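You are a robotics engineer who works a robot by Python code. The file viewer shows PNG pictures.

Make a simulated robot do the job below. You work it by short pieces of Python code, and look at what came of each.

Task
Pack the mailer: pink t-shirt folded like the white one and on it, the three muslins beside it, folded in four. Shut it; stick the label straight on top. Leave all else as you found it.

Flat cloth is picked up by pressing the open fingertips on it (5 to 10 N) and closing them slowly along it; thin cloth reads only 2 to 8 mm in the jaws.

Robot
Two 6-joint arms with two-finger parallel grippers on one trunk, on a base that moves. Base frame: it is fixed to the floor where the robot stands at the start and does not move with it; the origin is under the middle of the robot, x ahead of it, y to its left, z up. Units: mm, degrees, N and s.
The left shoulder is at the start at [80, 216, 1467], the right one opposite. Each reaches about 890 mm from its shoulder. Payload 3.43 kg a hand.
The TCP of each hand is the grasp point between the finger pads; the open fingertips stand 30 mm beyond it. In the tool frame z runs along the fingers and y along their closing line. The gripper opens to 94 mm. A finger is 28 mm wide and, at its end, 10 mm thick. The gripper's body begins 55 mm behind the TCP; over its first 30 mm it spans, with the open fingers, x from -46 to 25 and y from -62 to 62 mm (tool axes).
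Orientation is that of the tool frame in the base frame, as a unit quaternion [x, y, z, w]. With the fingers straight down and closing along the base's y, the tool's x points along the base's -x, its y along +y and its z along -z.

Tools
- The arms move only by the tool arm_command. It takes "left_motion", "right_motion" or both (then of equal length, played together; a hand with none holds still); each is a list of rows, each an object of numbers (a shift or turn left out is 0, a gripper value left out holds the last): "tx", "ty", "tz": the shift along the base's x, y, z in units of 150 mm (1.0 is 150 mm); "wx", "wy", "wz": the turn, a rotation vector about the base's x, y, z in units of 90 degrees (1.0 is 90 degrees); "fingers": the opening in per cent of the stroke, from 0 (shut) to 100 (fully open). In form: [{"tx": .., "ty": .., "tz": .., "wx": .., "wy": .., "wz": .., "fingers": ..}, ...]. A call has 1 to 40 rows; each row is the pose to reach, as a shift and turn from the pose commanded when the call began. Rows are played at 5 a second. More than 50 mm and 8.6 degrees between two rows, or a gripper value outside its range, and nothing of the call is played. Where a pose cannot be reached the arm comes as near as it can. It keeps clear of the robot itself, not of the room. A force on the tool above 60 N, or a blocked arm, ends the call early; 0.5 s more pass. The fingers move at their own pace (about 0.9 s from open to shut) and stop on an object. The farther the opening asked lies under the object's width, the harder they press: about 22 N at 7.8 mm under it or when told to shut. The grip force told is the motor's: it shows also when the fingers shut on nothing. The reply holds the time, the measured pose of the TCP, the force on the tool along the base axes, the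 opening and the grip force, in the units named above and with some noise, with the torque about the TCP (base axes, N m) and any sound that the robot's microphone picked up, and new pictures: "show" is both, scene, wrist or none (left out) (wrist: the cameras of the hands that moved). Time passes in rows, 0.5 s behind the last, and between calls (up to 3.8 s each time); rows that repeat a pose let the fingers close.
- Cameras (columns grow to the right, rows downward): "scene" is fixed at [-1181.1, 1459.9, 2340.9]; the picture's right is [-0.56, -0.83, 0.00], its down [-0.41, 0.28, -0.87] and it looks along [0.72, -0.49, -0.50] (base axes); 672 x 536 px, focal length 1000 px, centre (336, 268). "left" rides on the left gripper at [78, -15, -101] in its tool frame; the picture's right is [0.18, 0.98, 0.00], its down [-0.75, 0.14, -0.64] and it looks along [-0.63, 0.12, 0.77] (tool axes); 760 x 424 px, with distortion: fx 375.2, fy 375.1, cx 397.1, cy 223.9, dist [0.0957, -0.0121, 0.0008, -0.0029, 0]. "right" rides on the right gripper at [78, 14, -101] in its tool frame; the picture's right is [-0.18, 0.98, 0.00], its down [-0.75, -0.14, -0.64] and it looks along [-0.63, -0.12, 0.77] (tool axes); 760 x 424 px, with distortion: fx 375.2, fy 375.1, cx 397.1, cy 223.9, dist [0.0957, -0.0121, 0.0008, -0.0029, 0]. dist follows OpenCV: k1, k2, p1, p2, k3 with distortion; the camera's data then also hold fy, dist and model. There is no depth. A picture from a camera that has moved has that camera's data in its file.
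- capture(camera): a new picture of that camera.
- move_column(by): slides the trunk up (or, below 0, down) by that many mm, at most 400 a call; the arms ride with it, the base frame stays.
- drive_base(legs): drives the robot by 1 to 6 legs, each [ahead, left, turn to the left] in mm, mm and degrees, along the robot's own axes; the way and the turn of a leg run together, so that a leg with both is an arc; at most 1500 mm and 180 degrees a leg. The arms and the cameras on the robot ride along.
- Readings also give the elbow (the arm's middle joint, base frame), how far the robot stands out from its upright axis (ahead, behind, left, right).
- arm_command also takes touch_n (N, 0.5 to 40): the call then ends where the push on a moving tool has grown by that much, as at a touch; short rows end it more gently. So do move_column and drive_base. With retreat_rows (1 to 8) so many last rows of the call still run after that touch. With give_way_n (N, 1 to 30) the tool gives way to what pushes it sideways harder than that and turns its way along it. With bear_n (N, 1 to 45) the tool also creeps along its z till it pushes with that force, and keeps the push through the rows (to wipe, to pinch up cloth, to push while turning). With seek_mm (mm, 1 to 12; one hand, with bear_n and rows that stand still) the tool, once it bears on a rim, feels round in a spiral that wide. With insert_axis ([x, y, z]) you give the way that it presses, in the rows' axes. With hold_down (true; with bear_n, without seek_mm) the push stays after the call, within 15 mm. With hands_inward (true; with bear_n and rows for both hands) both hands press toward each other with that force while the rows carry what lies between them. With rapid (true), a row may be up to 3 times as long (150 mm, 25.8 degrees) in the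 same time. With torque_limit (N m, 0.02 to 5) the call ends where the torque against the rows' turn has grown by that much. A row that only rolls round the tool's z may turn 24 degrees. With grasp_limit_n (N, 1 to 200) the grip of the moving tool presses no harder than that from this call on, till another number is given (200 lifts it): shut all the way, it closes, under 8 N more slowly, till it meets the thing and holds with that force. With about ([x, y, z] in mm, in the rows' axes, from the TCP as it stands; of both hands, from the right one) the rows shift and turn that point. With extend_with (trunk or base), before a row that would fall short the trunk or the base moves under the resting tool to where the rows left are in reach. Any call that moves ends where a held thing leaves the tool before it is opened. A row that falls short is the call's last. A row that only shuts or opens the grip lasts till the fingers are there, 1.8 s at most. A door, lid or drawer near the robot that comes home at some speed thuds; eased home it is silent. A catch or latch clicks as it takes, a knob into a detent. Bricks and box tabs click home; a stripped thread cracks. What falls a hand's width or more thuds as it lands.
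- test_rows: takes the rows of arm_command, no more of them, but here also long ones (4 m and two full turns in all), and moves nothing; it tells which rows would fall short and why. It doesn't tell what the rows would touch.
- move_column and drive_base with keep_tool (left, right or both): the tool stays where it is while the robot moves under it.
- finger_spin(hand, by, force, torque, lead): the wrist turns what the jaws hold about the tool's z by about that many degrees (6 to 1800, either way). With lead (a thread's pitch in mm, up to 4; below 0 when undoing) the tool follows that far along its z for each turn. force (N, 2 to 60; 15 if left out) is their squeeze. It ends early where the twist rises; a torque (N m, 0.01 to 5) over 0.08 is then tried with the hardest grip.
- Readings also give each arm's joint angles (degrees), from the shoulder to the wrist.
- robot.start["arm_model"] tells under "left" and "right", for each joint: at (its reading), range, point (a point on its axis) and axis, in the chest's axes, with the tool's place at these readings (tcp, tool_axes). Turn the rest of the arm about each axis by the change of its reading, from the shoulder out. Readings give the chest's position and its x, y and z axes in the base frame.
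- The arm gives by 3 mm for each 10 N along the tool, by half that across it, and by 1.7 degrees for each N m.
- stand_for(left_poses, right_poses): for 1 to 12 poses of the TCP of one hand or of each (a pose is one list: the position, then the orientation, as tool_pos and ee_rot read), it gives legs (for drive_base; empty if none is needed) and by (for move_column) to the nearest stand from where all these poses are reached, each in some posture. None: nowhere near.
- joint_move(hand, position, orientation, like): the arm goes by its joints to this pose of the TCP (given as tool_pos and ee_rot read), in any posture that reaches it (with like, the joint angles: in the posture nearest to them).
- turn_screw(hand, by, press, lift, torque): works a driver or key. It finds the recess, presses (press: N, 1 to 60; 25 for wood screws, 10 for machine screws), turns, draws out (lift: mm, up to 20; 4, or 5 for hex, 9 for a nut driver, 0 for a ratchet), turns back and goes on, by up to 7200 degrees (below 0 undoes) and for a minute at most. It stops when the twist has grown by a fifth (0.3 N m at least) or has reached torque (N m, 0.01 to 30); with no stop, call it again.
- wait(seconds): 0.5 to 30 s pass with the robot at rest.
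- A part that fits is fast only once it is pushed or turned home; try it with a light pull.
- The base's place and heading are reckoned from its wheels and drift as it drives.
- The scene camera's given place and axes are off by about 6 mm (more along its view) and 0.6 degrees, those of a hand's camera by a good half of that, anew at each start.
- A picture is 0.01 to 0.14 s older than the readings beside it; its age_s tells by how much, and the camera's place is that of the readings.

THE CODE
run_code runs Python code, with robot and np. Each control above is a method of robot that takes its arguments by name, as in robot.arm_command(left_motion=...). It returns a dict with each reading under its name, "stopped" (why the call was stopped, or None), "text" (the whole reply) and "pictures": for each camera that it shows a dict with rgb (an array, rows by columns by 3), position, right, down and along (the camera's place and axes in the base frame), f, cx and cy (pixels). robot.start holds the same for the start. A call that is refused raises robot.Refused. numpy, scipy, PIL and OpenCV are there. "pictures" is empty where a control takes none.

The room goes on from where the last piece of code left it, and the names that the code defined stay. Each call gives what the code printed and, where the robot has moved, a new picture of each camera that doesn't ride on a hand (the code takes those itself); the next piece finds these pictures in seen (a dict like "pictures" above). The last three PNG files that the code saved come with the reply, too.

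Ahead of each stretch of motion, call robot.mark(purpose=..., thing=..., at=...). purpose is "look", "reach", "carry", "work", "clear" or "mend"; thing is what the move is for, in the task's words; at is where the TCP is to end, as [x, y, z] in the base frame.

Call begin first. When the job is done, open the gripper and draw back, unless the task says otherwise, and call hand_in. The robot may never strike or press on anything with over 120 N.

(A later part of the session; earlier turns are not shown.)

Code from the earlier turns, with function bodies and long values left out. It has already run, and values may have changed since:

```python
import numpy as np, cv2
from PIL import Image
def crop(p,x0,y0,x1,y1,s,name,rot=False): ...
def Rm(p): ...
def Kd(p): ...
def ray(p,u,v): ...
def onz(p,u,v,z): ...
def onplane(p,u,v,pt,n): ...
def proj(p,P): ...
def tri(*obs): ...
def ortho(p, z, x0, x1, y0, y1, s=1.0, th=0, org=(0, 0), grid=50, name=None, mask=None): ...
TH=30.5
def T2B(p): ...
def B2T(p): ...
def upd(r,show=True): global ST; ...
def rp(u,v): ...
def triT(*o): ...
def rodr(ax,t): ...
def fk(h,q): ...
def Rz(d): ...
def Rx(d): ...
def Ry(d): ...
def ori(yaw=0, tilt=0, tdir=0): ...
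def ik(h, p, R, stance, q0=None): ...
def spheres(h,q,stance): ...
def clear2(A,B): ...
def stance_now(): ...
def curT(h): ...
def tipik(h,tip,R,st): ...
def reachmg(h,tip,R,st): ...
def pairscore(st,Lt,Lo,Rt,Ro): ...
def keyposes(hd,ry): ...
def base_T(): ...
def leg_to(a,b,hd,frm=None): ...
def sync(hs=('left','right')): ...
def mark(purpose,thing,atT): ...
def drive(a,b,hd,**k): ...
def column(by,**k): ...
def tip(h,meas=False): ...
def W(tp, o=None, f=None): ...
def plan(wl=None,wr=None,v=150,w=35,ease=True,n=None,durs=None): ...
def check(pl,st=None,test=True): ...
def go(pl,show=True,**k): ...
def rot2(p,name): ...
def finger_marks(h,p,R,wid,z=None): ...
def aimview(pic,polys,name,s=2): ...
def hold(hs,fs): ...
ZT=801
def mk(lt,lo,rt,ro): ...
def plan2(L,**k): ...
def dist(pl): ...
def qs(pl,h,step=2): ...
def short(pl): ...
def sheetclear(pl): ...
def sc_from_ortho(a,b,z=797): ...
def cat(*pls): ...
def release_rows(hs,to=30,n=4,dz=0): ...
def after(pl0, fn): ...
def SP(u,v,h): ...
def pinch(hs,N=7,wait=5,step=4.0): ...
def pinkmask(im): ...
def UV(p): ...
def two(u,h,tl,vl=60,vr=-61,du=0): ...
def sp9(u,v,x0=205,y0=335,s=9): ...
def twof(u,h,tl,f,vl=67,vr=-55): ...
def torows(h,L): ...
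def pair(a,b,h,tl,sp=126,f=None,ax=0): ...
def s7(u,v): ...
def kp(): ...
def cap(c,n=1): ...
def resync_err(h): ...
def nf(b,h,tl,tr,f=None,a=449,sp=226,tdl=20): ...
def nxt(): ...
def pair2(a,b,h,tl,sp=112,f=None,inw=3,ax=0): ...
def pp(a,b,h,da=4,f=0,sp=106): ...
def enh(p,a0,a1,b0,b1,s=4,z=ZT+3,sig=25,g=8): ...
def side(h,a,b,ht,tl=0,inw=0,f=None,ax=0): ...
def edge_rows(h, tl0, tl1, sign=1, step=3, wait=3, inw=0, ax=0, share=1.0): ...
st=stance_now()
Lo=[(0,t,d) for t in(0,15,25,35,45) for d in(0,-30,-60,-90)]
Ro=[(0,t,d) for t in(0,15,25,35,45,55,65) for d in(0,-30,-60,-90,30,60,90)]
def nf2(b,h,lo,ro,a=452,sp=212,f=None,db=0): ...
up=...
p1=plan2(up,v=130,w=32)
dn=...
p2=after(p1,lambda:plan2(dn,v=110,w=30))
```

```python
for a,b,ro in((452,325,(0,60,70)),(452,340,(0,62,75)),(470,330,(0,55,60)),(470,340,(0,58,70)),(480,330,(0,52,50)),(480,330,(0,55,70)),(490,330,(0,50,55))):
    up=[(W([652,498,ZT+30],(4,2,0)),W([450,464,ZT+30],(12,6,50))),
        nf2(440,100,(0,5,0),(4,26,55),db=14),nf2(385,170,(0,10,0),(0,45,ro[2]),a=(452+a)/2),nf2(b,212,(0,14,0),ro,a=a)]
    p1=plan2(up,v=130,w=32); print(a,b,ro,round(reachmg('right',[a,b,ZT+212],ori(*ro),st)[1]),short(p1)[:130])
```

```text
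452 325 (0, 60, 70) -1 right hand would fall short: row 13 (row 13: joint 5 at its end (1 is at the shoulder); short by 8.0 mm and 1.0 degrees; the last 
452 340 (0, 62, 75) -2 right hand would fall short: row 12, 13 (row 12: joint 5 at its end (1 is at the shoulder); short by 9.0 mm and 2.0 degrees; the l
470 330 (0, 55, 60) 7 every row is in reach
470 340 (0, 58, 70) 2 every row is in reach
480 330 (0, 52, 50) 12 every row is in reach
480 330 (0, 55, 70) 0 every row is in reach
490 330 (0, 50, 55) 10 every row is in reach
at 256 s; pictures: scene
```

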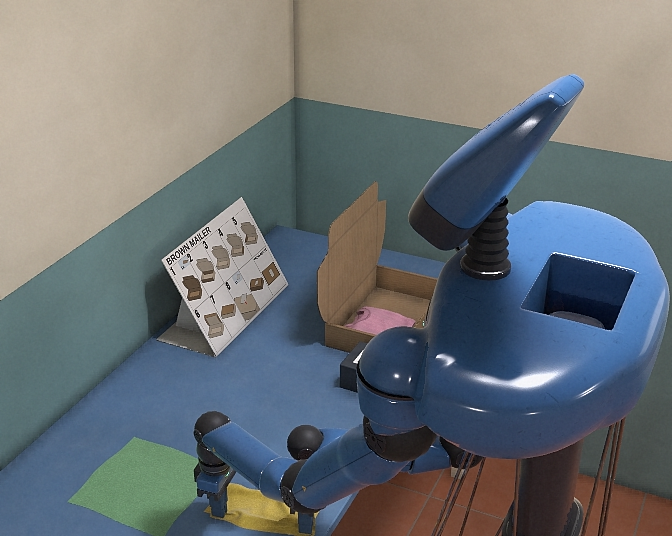

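```python
up=[(W([652,498,ZT+30],(4,2,0)),W([451,464,ZT+30],(12,6,50))),
    nf2(440,100,(0,5,0),(4,26,55),db=14,a=456,sp=208),nf2(385,170,(0,10,0),(0,45,60),a=463,sp=210),nf2(330,212,(0,14,0),(0,55,60),a=470,sp=210)]
p1=plan2(up,v=110,w=30); print(short(p1))
mark('mend','yellow muslin',[680,330,ZT+240]); r=go(p1)
L=cap('left',2); R=cap('right',2); rot2(L,'l.png'); rot2(R,'r.png')
```

```text
every row is in reach
t 259.2 stopped None base [-196.6, 483.9, 30.8] chest [-199.4, 485.4, 1385.7]
  left T [ 670.7  330.4 1038.1] F [-2.3  0.6  1.6] w 2.1 gf 9.1 q [-40.9, 50.9, 0.0, 55.1, -9.0, -95.9, 38.7]
  right T [ 457.9  307.4 1025.4] F [ 5.5  0.8 -2.6] w 2.1 gf 22.1 q [33.0, -11.7, 0.0, 130.3, 59.3, -107.7, -7.5]
  >> ["left joints allow a turn about the tool's z of: [210.0, -130.0]", "right joints allow a turn about the tool's z of: [180.0, -160.0]"]
at 260 s; pictures: scene, l.png, r.png
```

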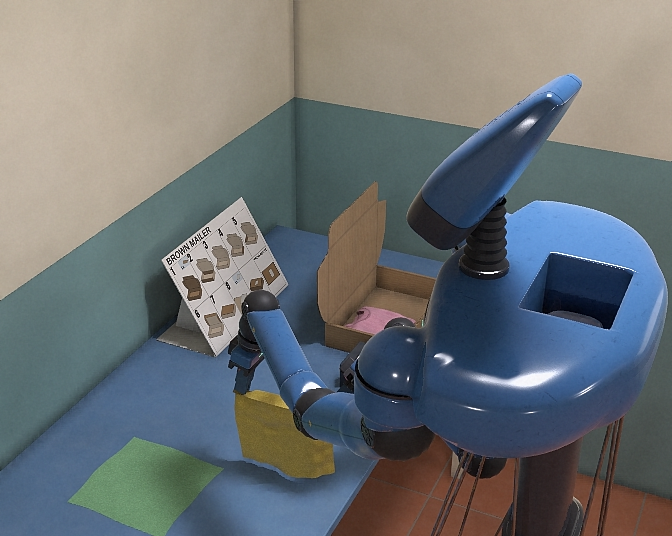

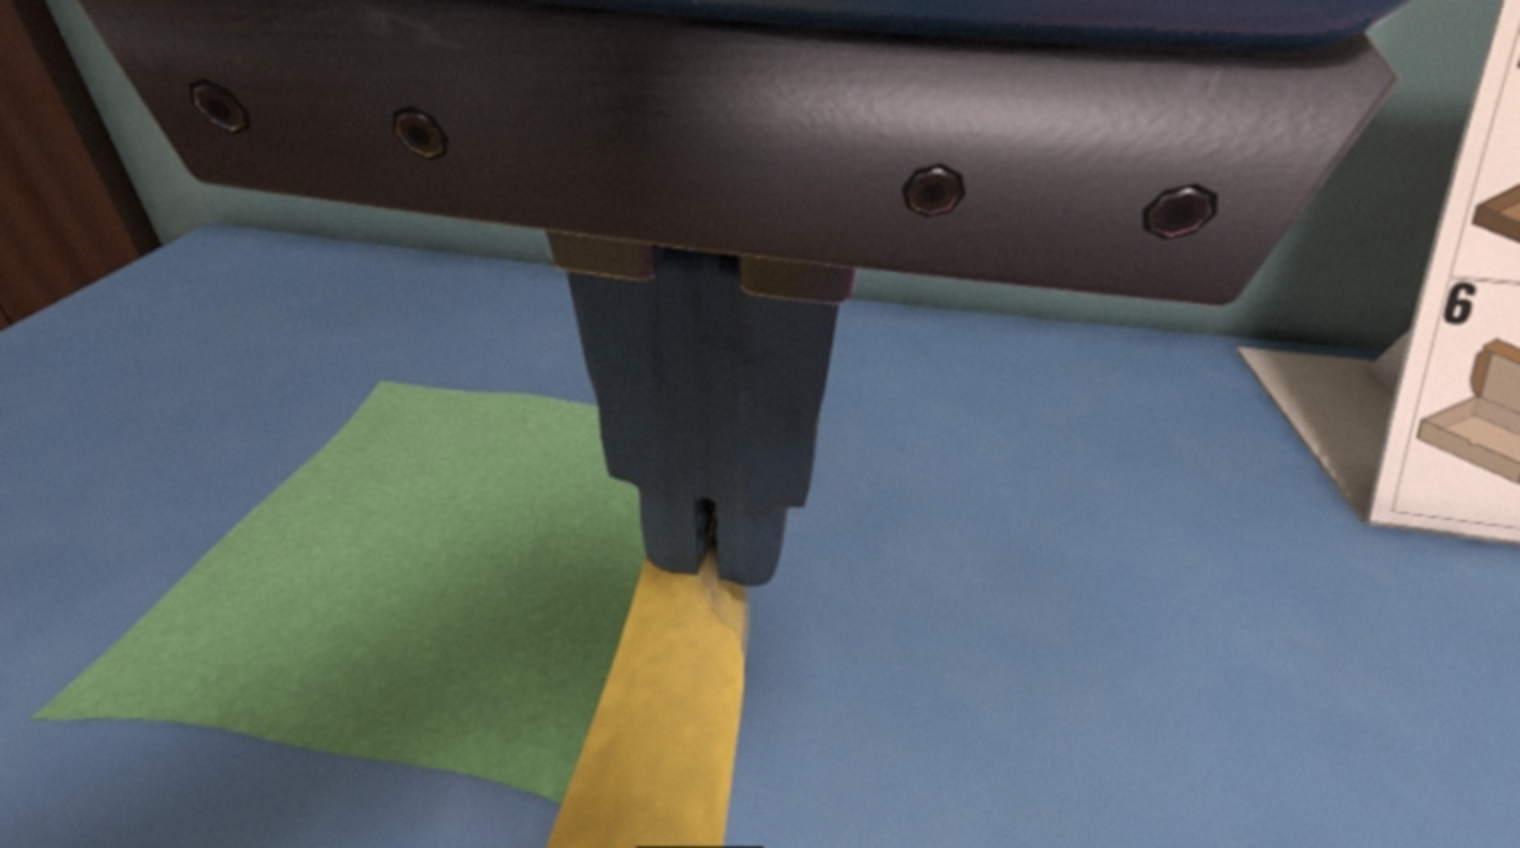

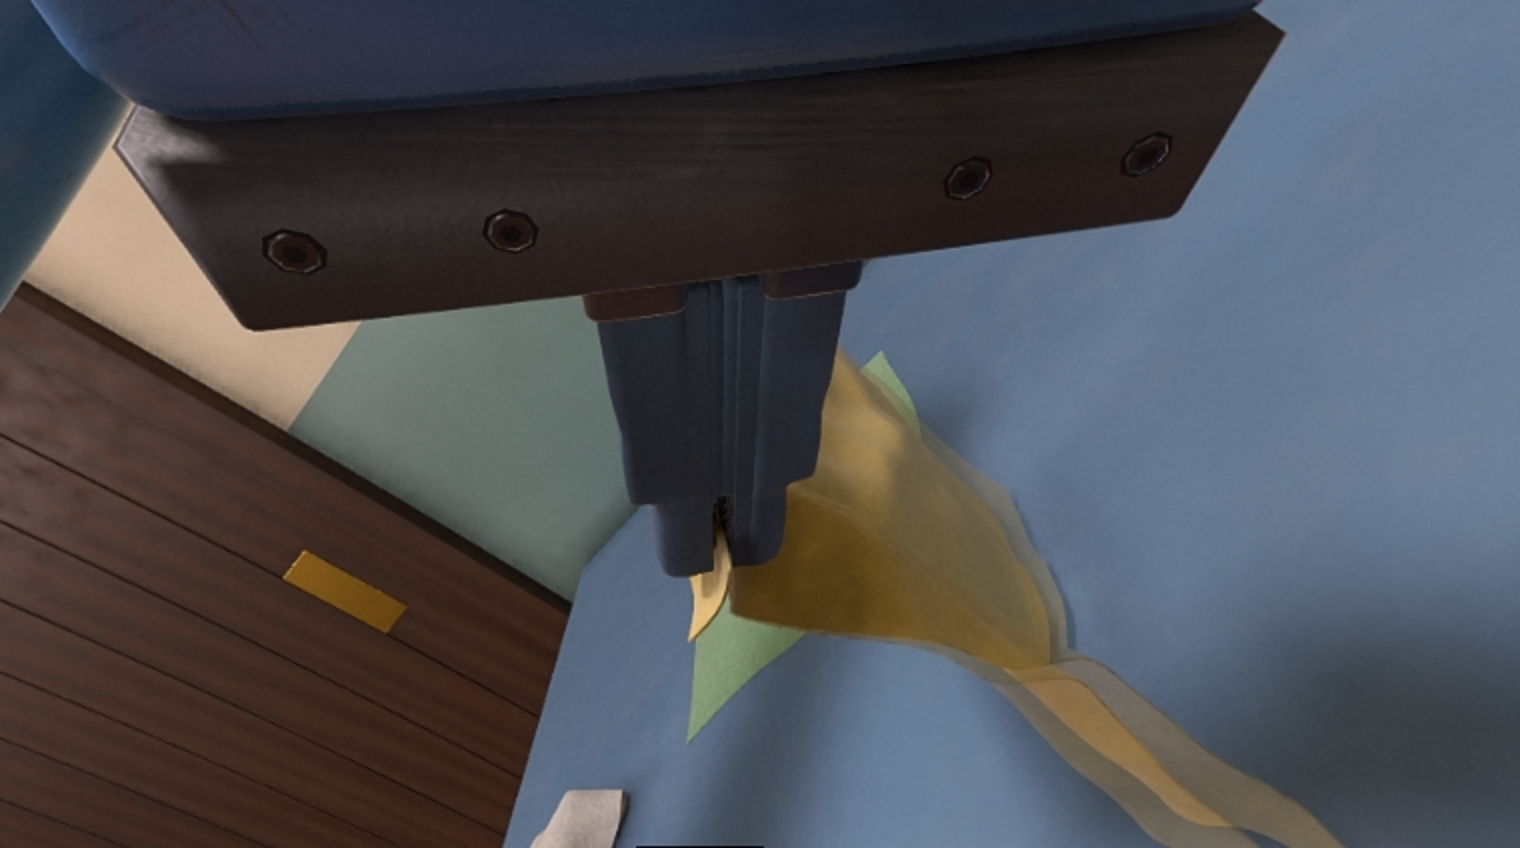

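```python
k=dict(a=468,sp=208)
dn=[nf2(362,190,(0,12,0),(0,50,58),**k),nf2(425,138,(0,8,0),(0,36,55),**k),nf2(485,70,(0,4,0),(0,22,60),**k),nf2(530,24,(0,0,0),(0,16,75),a=466,sp=208),nf2(548,13,(0,0,0),(0,15,85),a=465,sp=208)]
p2=plan2(dn,v=100,w=28); check(p2)
mark('mend','yellow muslin',[673,548,ZT+43]); r=go(p2)
L=cap('left',2); R=cap('right',2); rot2(L,'l.png'); rot2(R,'r.png')
S=cap('scene',2); im=ortho(S,ZT+2,380,800,250,680,1.8,th=TH,name='s.png')
```

```text
left N 17 min margin 17 at 3 max step 19.0 1.2
right N 17 min margin 8 at 0 max step 19.2 3.3
min arm clearance 52 at 16
every row is in reach
t 265.6 stopped None base [-196.6, 483.9, 30.8] chest [-199.4, 485.2, 1385.7]
  left T [672.7 548.9 838.8] F [ 0.6 -1.1  1.8] w 2.1 gf 9.6 q [-19.8, 35.3, 0.0, 49.2, 0.1, -84.8, 19.5]
  right T [464.5 539.4 837.8] F [ 0.   0.2 -1.4] w 2.1 gf 21.9 q [-30.8, -0.1, 0.0, 99.1, 12.2, -89.9, 31.9]
  >> ["left joints allow a turn about the tool's z of: [190.0, -150.0]", "right joints allow a turn about the tool's z of: [140.0, -200.0]"]
at 266 s; pictures: scene, l.png, r.png, s.png
```

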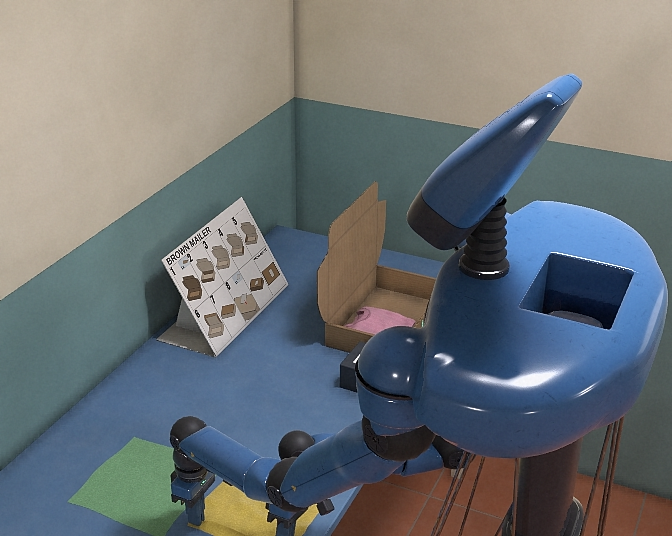

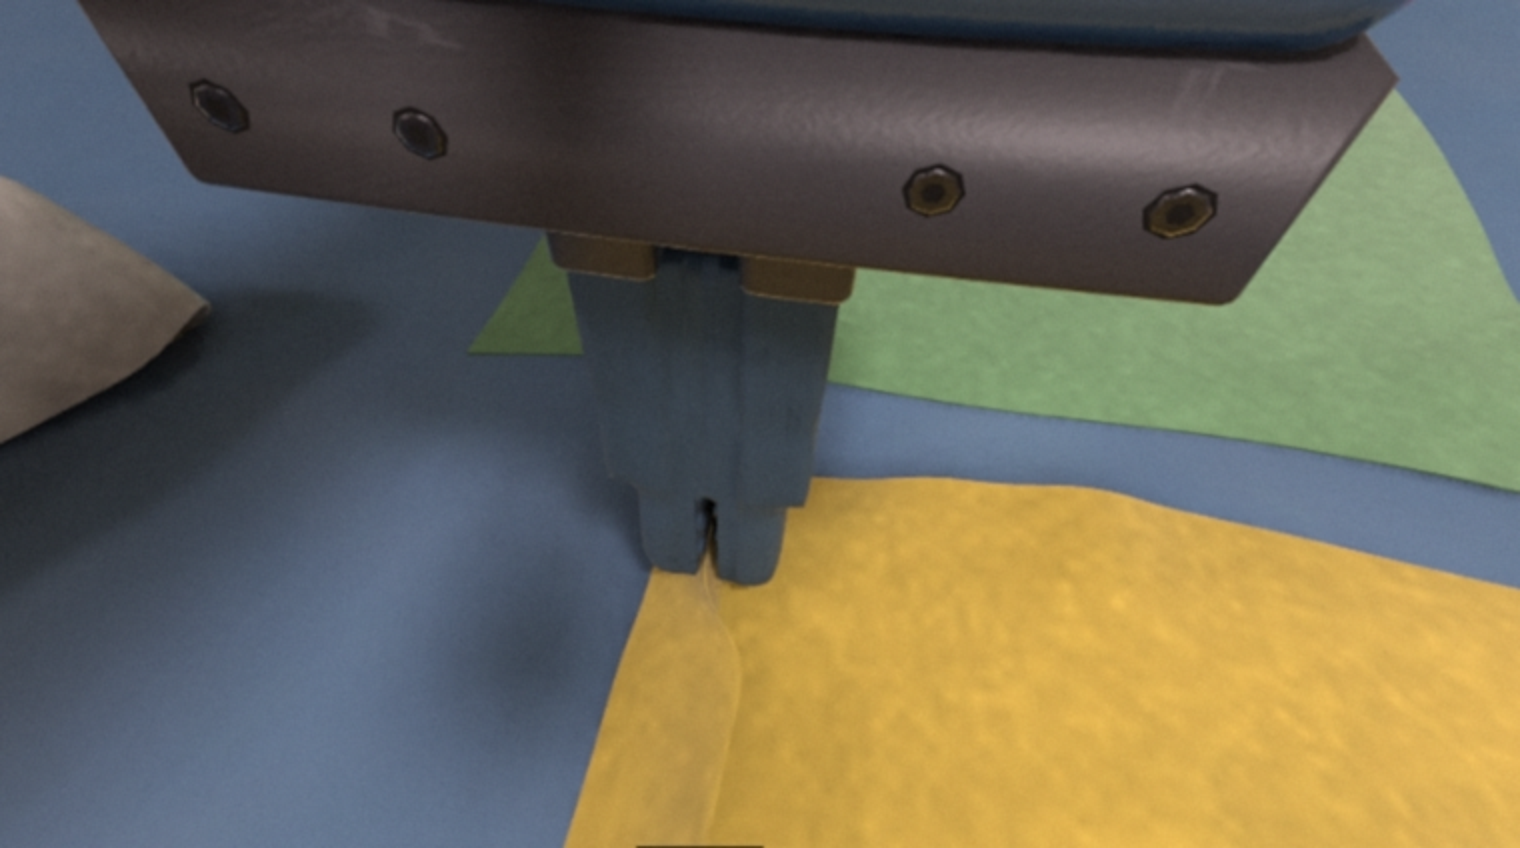

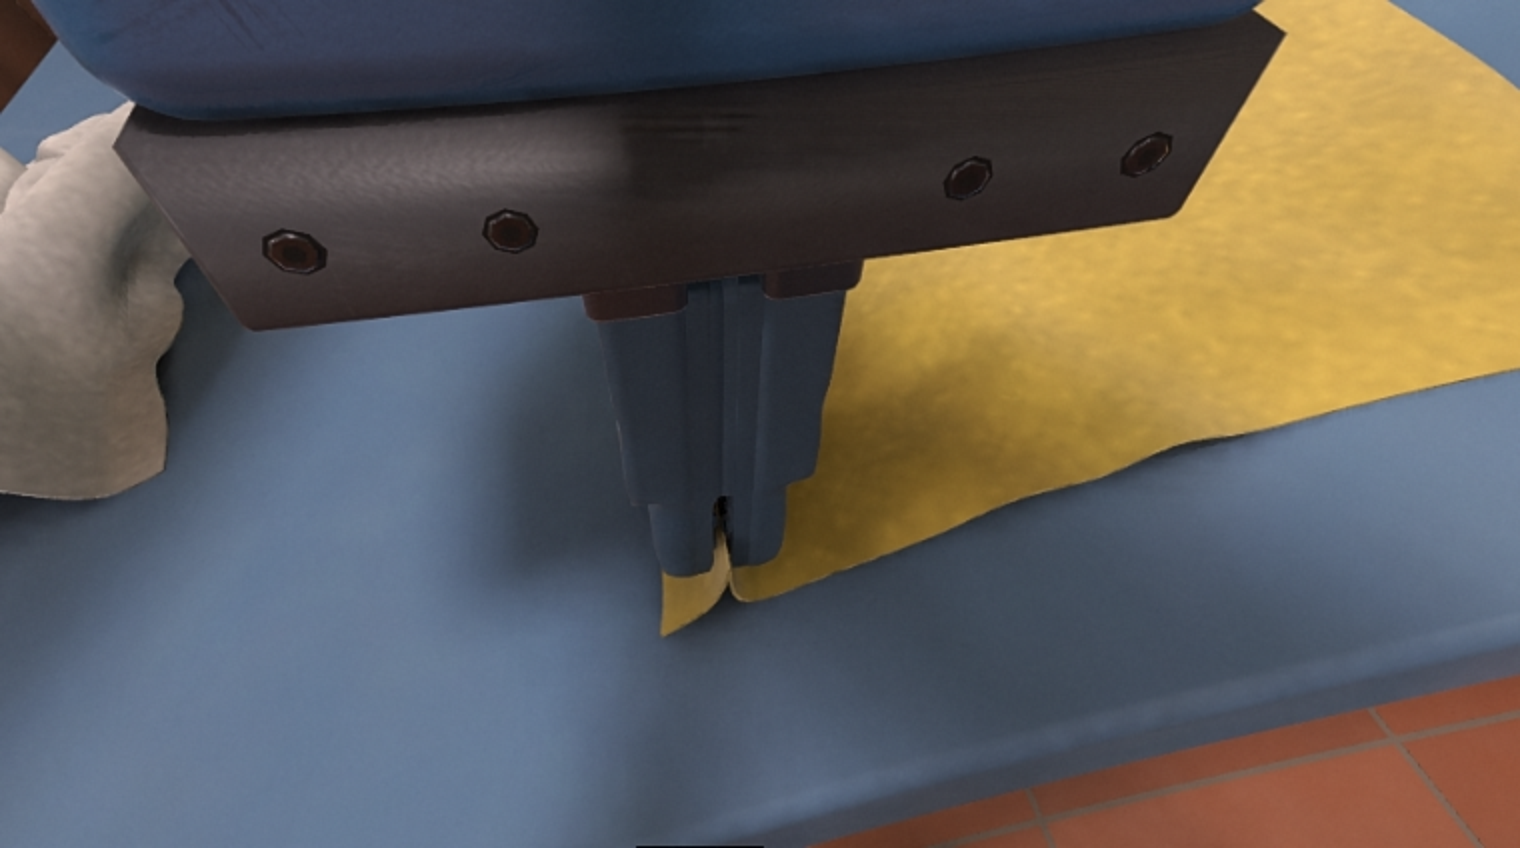

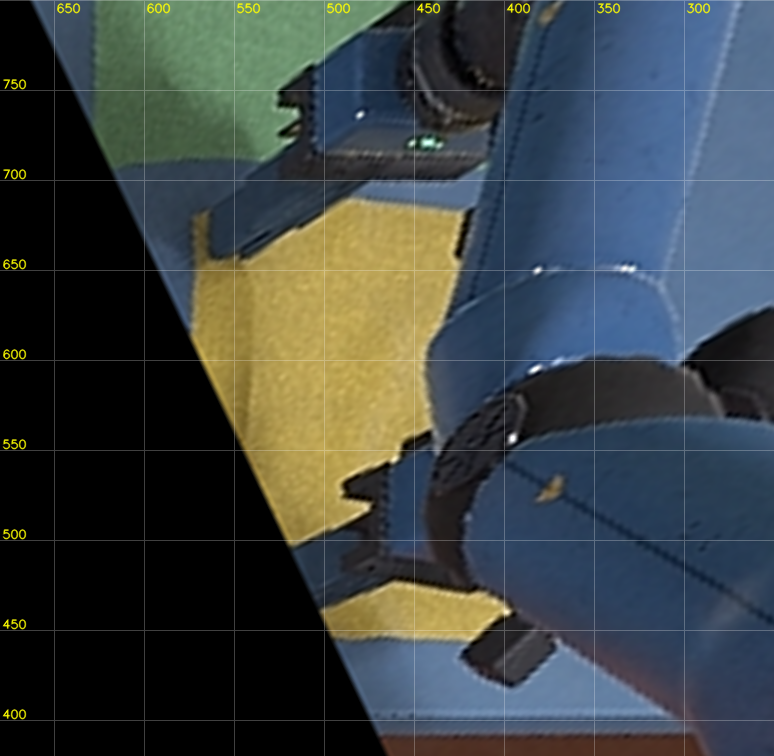

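```python
k=dict(a=465,sp=208)
rel=plan2([nf2(550,10,(0,0,0),(0,11,85),f=14,**k),nf2(558,9,(0,0,0),(0,9,85),f=30,**k),nf2(568,10,(0,0,0),(0,9,85),f=40,**k),nf2(562,36,(0,0,0),(0,10,85),f=40,**k)],durs=[.45,.45,.4,.4],ease=False)
p2=after(rel,lambda:plan2([nf2(525,52,(0,0,0),(0,6,70),f=40,a=464,sp=212),nf2(472,45,(0,0,0),(0,2,40),f=38,a=463,sp=214)],v=120))
check(cat(rel,p2))
mark('clear','yellow muslin',[673,562,ZT+66]); r=go(rel,show=False)
mark('reach','yellow muslin',[677,472,ZT+75]); r=go(p2)
L=cap('left',2); R=cap('right',2); rot2(L,'l.png'); rot2(R,'r.png')
oL=ortho(L,ZT+2,400,720,320,640,2,th=TH); oR=ortho(R,ZT+2,400,720,320,640,2,th=TH)
Image.fromarray(np.hstack([oL,oR])).save('o.png')
```

```text
left N 15 min margin 23 at 10 max step 19.7 0.0
right N 15 min margin 10 at 12 max step 18.8 2.0
min arm clearance 22 at 10
every row is in reach
  >> ["left joints allow a turn about the tool's z of: [190.0, -150.0]", "right joints allow a turn about the tool's z of: [130.0, -200.0]"]
t 269.7 stopped None base [-196.6, 483.9, 30.8] chest [-199.4, 485.6, 1385.7]
  left T [676.4 473.4 871.2] F [-0.2 -0.3  0.9] w 37.1 gf 0.0 q [-26.7, 42.7, 0.0, 41.7, 0.1, -84.7, 26.4]
  right T [462.3 470.4 870.8] F [ 0.9 -0.6 -1.1] w 39.9 gf 0.0 q [-28.0, -1.4, 0.0, 107.7, 0.7, -104.4, 28.1]
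  >> ["left joints allow a turn about the tool's z of: [190.0, -140.0]", "right joints allow a turn about the tool's z of: [140.0, -200.0]"]
at 270 s; pictures: scene, l.png, r.png, o.png
```

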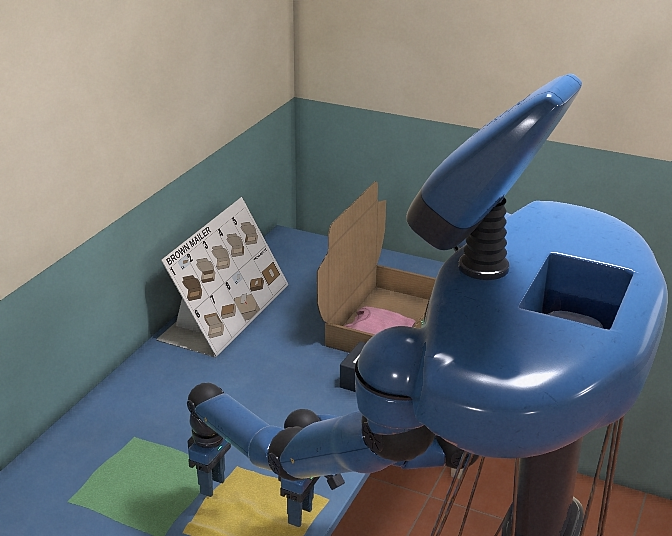

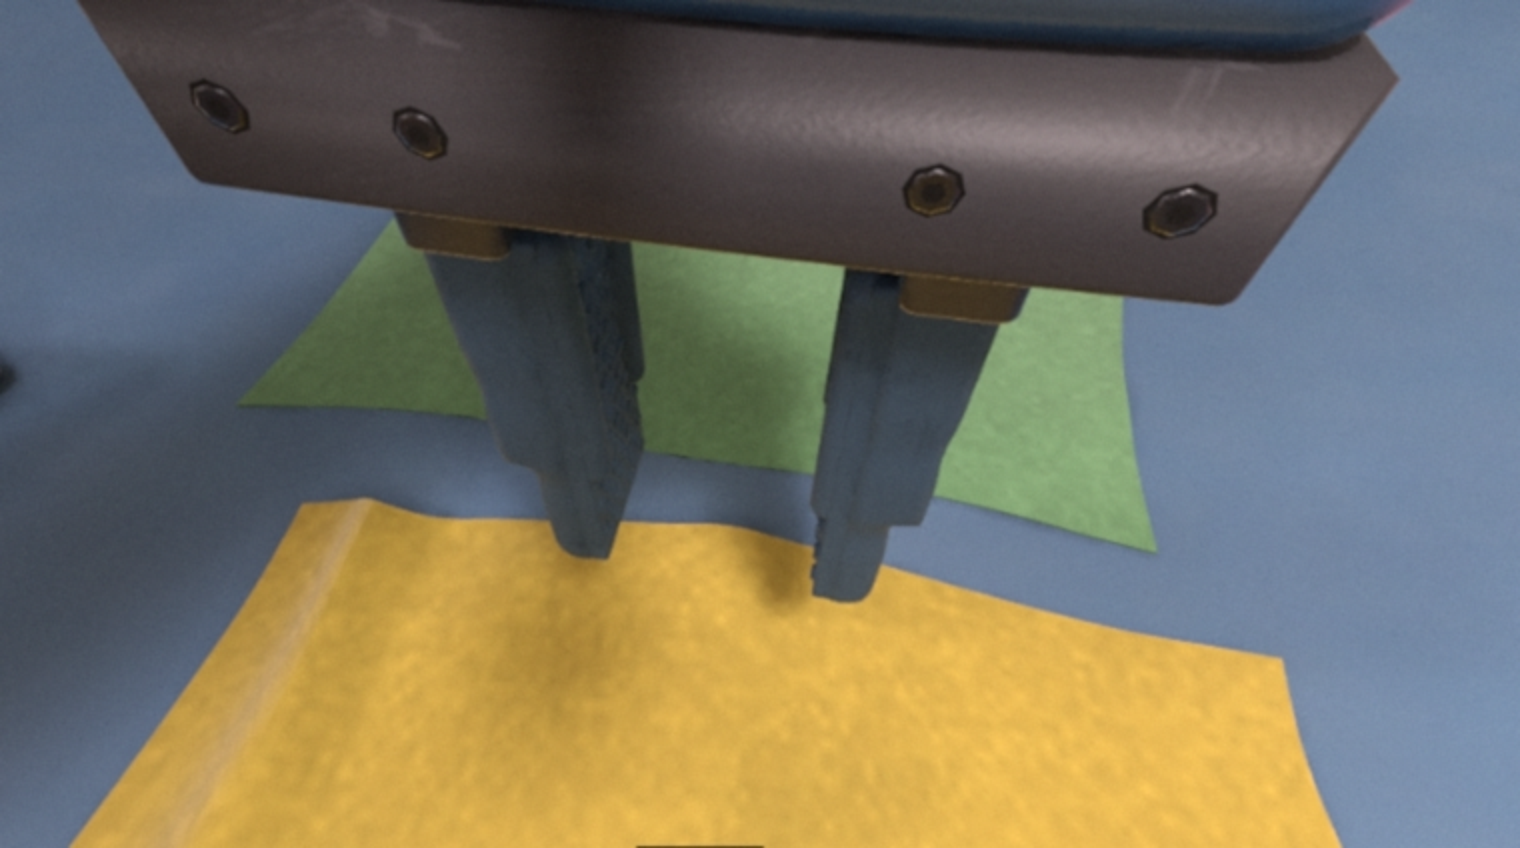

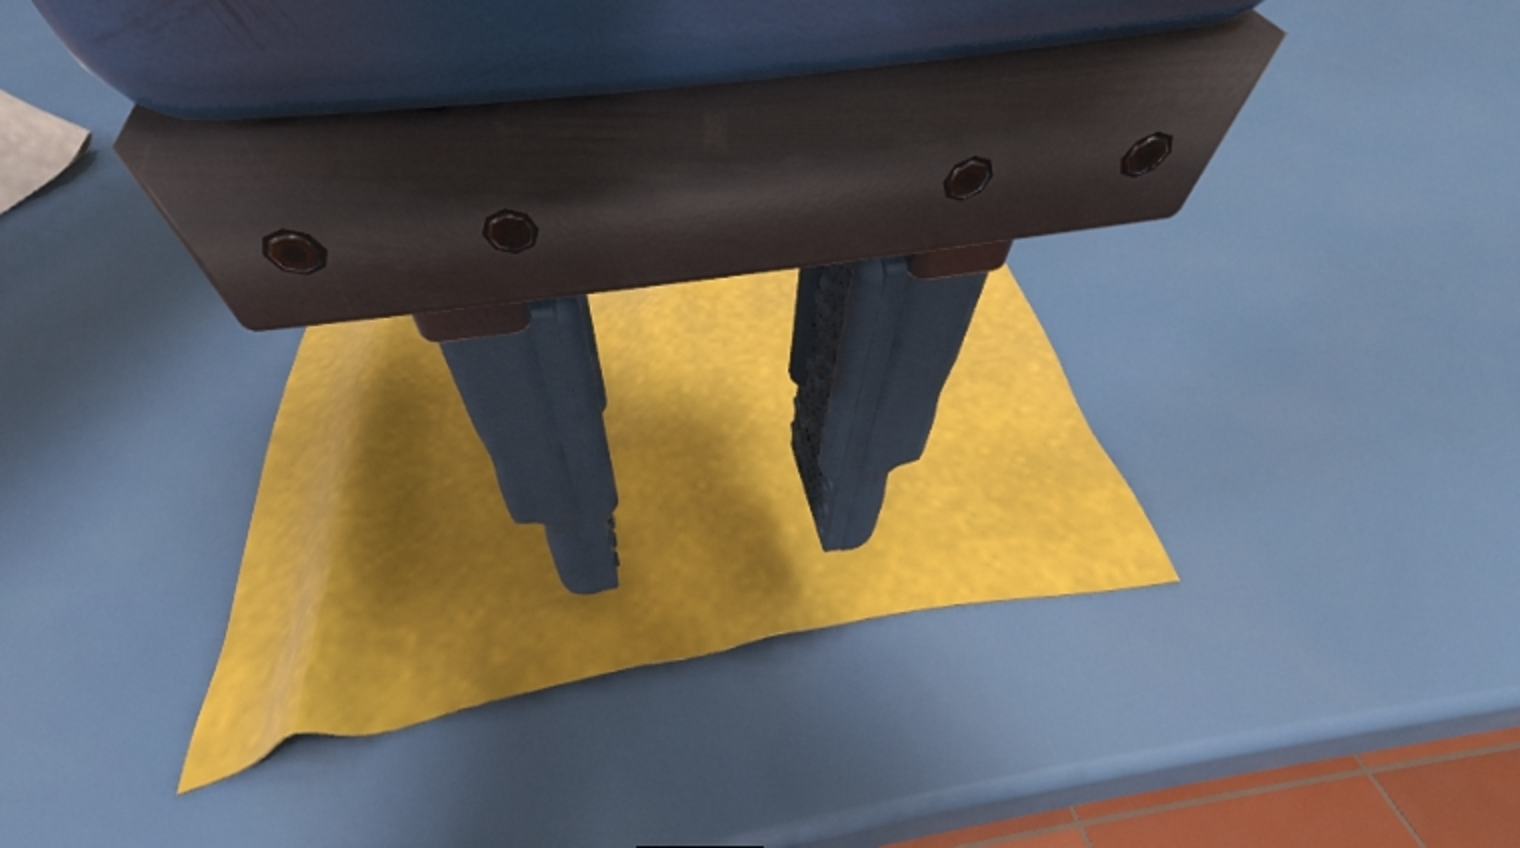

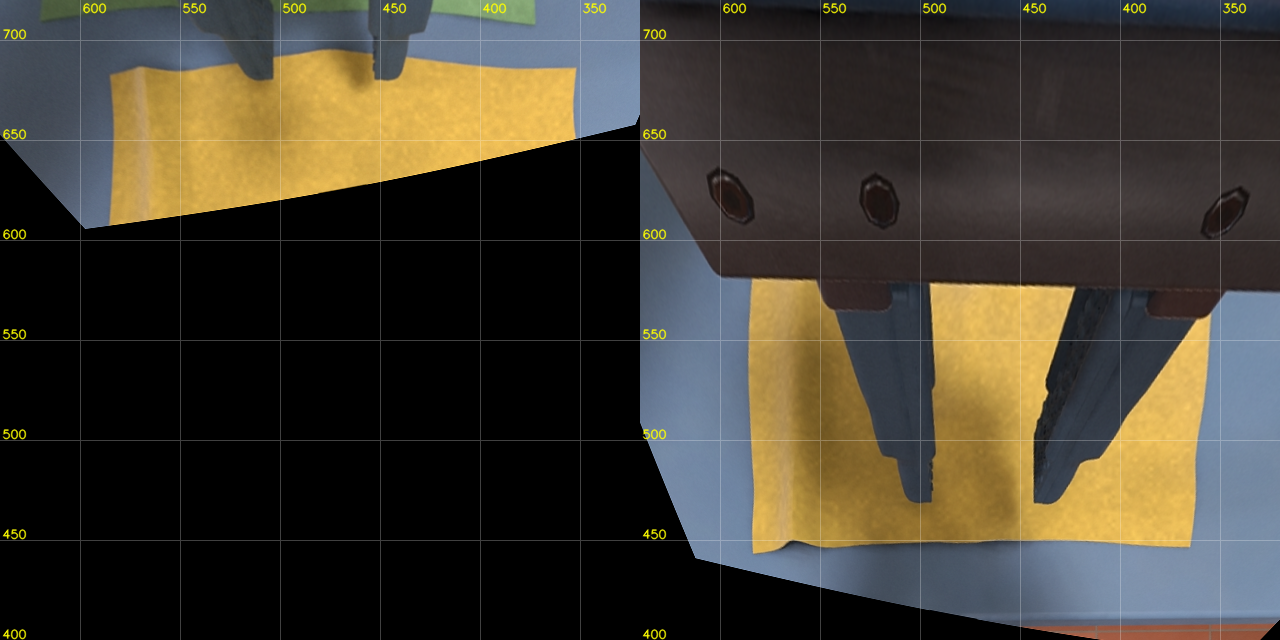

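```python
pl=plan2([(W([679,476,ZT+9],(0,0,0),38),W([465,481,ZT+8],(0,0,0),38))],v=70)
print(short(pl))
mark('reach','yellow muslin',[679,476,ZT+32]); r=go(pl,show=False)
r=pinch(['left','right'],9,3,3)
L=cap('left',2); R=cap('right',2); rot2(L,'l.png'); rot2(R,'r.png')
k=dict(a=465,sp=213)
up=[nf2(490,40,(0,2,0),(0,8,60),**k),nf2(535,95,(0,5,0),(0,22,60),**k),nf2(585,126,(0,8,0),(0,30,60),**k)]
p1=plan2(up,v=110,w=30)
dn=[nf2(572,106,(0,8,10),(0,28,60),**k),nf2(535,94,(0,8,20),(0,26,65),**k),nf2(490,70,(0,9,20),(0,22,70),**k),nf2(455,32,(0,10,20),(0,17,80),**k),nf2(440,11,(0,10,20),(0,14,85),**k)]
p2=after(p1,lambda:plan2(dn,v=80,w=28)); check(cat(p1,p2))
```

```text
every row is in reach
  >> ["left joints allow a turn about the tool's z of: [190.0, -140.0]", "right joints allow a turn about the tool's z of: [140.0, -200.0]"]
t 281.8 stopped None base [-196.6, 483.9, 30.8] chest [-201.6, 484.2, 1385.7]
  left T [679.6 475.4 831.9] F [-0.8 -1.2  9.5] w 2.1 gf 13.7 q [-26.3, 52.3, 0.0, 14.9, -0.1, -67.2, 26.2]
  right T [465.  480.7 831.6] F [-1.5  0.3  7.2] w 1.8 gf 10.5 q [-29.4, 0.3, 0.0, 98.6, 0.1, -98.8, 29.4]
  >> ["left joints allow a turn about the tool's z of: [190.0, -140.0]", "right joints allow a turn about the tool's z of: [140.0, -200.0]"]
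left N 24 min margin 13 at 8 max step 20.3 1.0
right N 24 min margin 16 at 0 max step 19.2 3.9
min arm clearance 20 at 9
every row is in reach
at 282 s; pictures: scene, l.png, r.png
```

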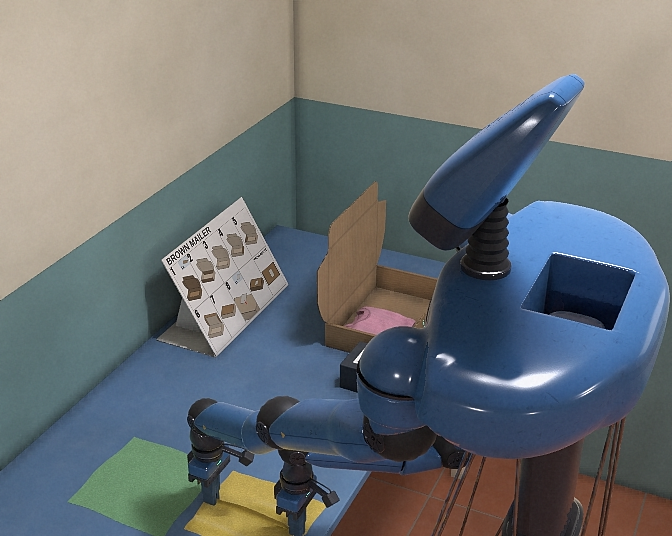

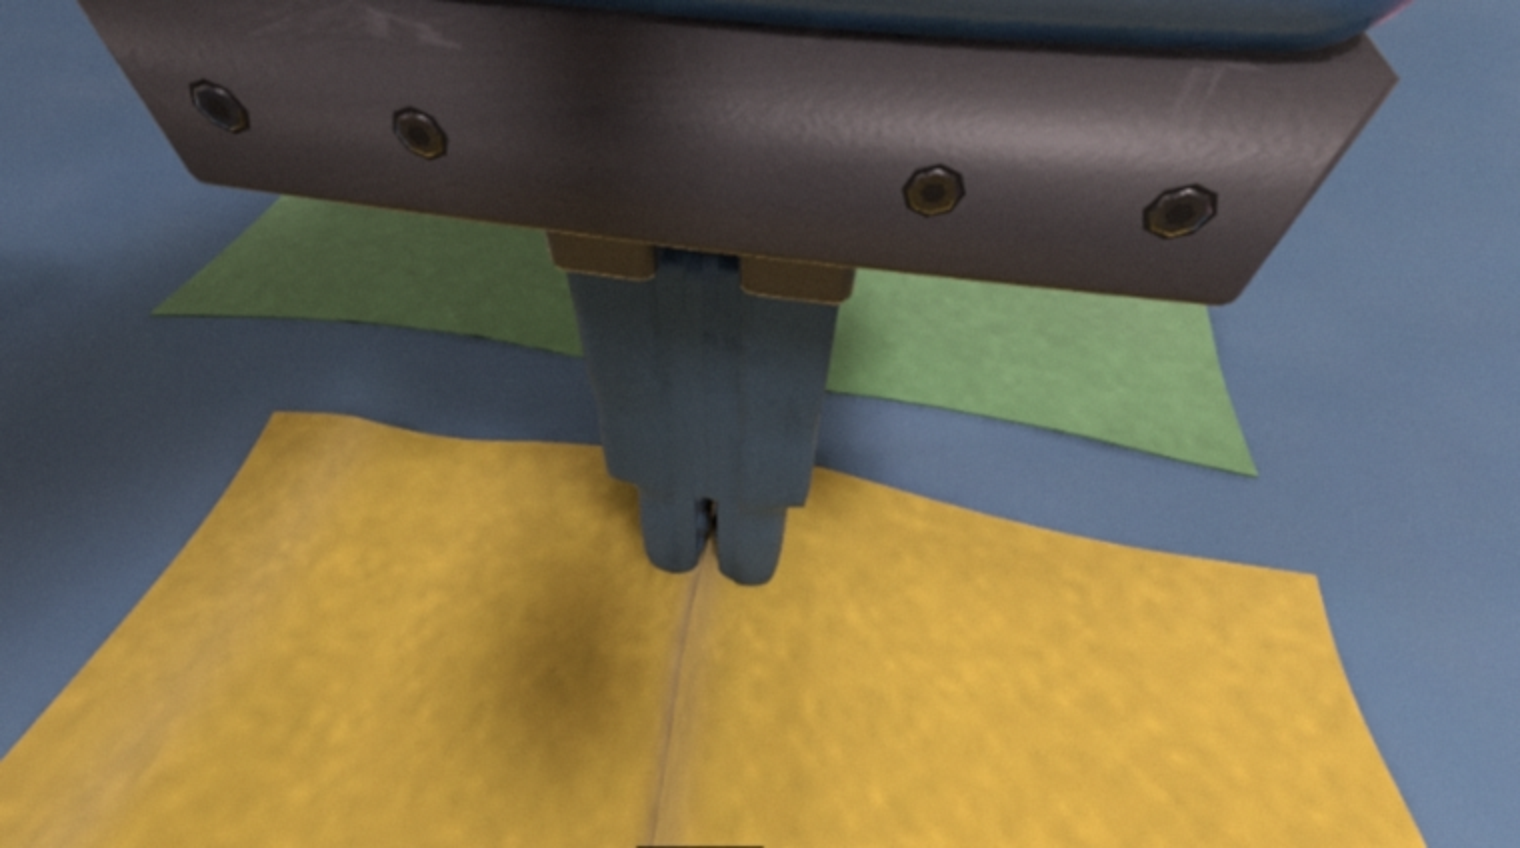

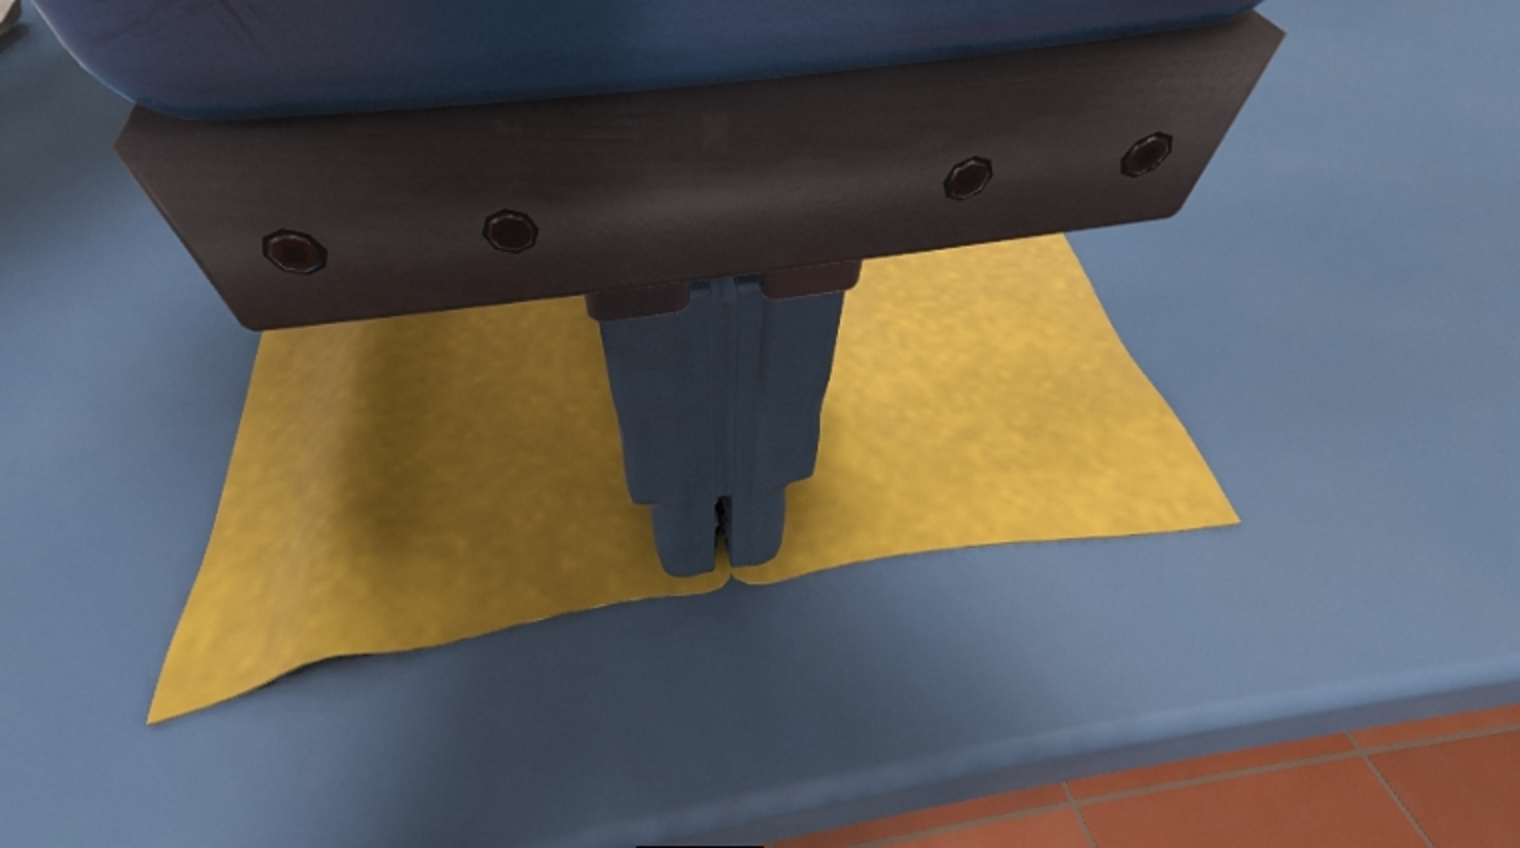

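```python
print([B2T(onz(L,*rp(u,v),ZT+2)) for u,v in((273,412),(1316,575))],[B2T(onz(R,*rp(u,v),ZT+2)) for u,v in((147,724),(1241,521))])
mark('work','yellow muslin',[678,440,ZT+41]); r=go(cat(p1,p2))
L=cap('left',2); R=cap('right',2); rot2(L,'l.png'); rot2(R,'r.png')
oL=ortho(L,ZT+2,400,720,400,620,2,th=TH); oR=ortho(R,ZT+2,400,720,400,620,2,th=TH)
Image.fromarray(np.hstack([oL,oR])).save('o.png')
```

```text
[array([686.9, 575.9, 803. ]), array([686.9, 368.5, 803. ])] [array([441.6, 575.6, 803. ]), array([443.5, 382.1, 803. ])]
t 287.1 stopped None base [-196.7, 483.9, 30.8] chest [-199.5, 485.5, 1385.6]
  left T [672.2 439.9 836.2] F [1.8 0.5 1.6] w 2.1 gf 13.4 q [-32.3, 42.8, 0.0, 34.5, -7.9, -71.5, 34.4]
  right T [463.8 432.1 836.6] F [-0.5 -0.1 -1.5] w 1.8 gf 10.1 q [-14.3, -6.5, 0.0, 105.6, 13.4, -94.5, 16.3]
  >> ["left joints allow a turn about the tool's z of: [200.0, -130.0]", "right joints allow a turn about the tool's z of: [150.0, -180.0]"]
at 287 s; pictures: scene, l.png, r.png, o.png
```

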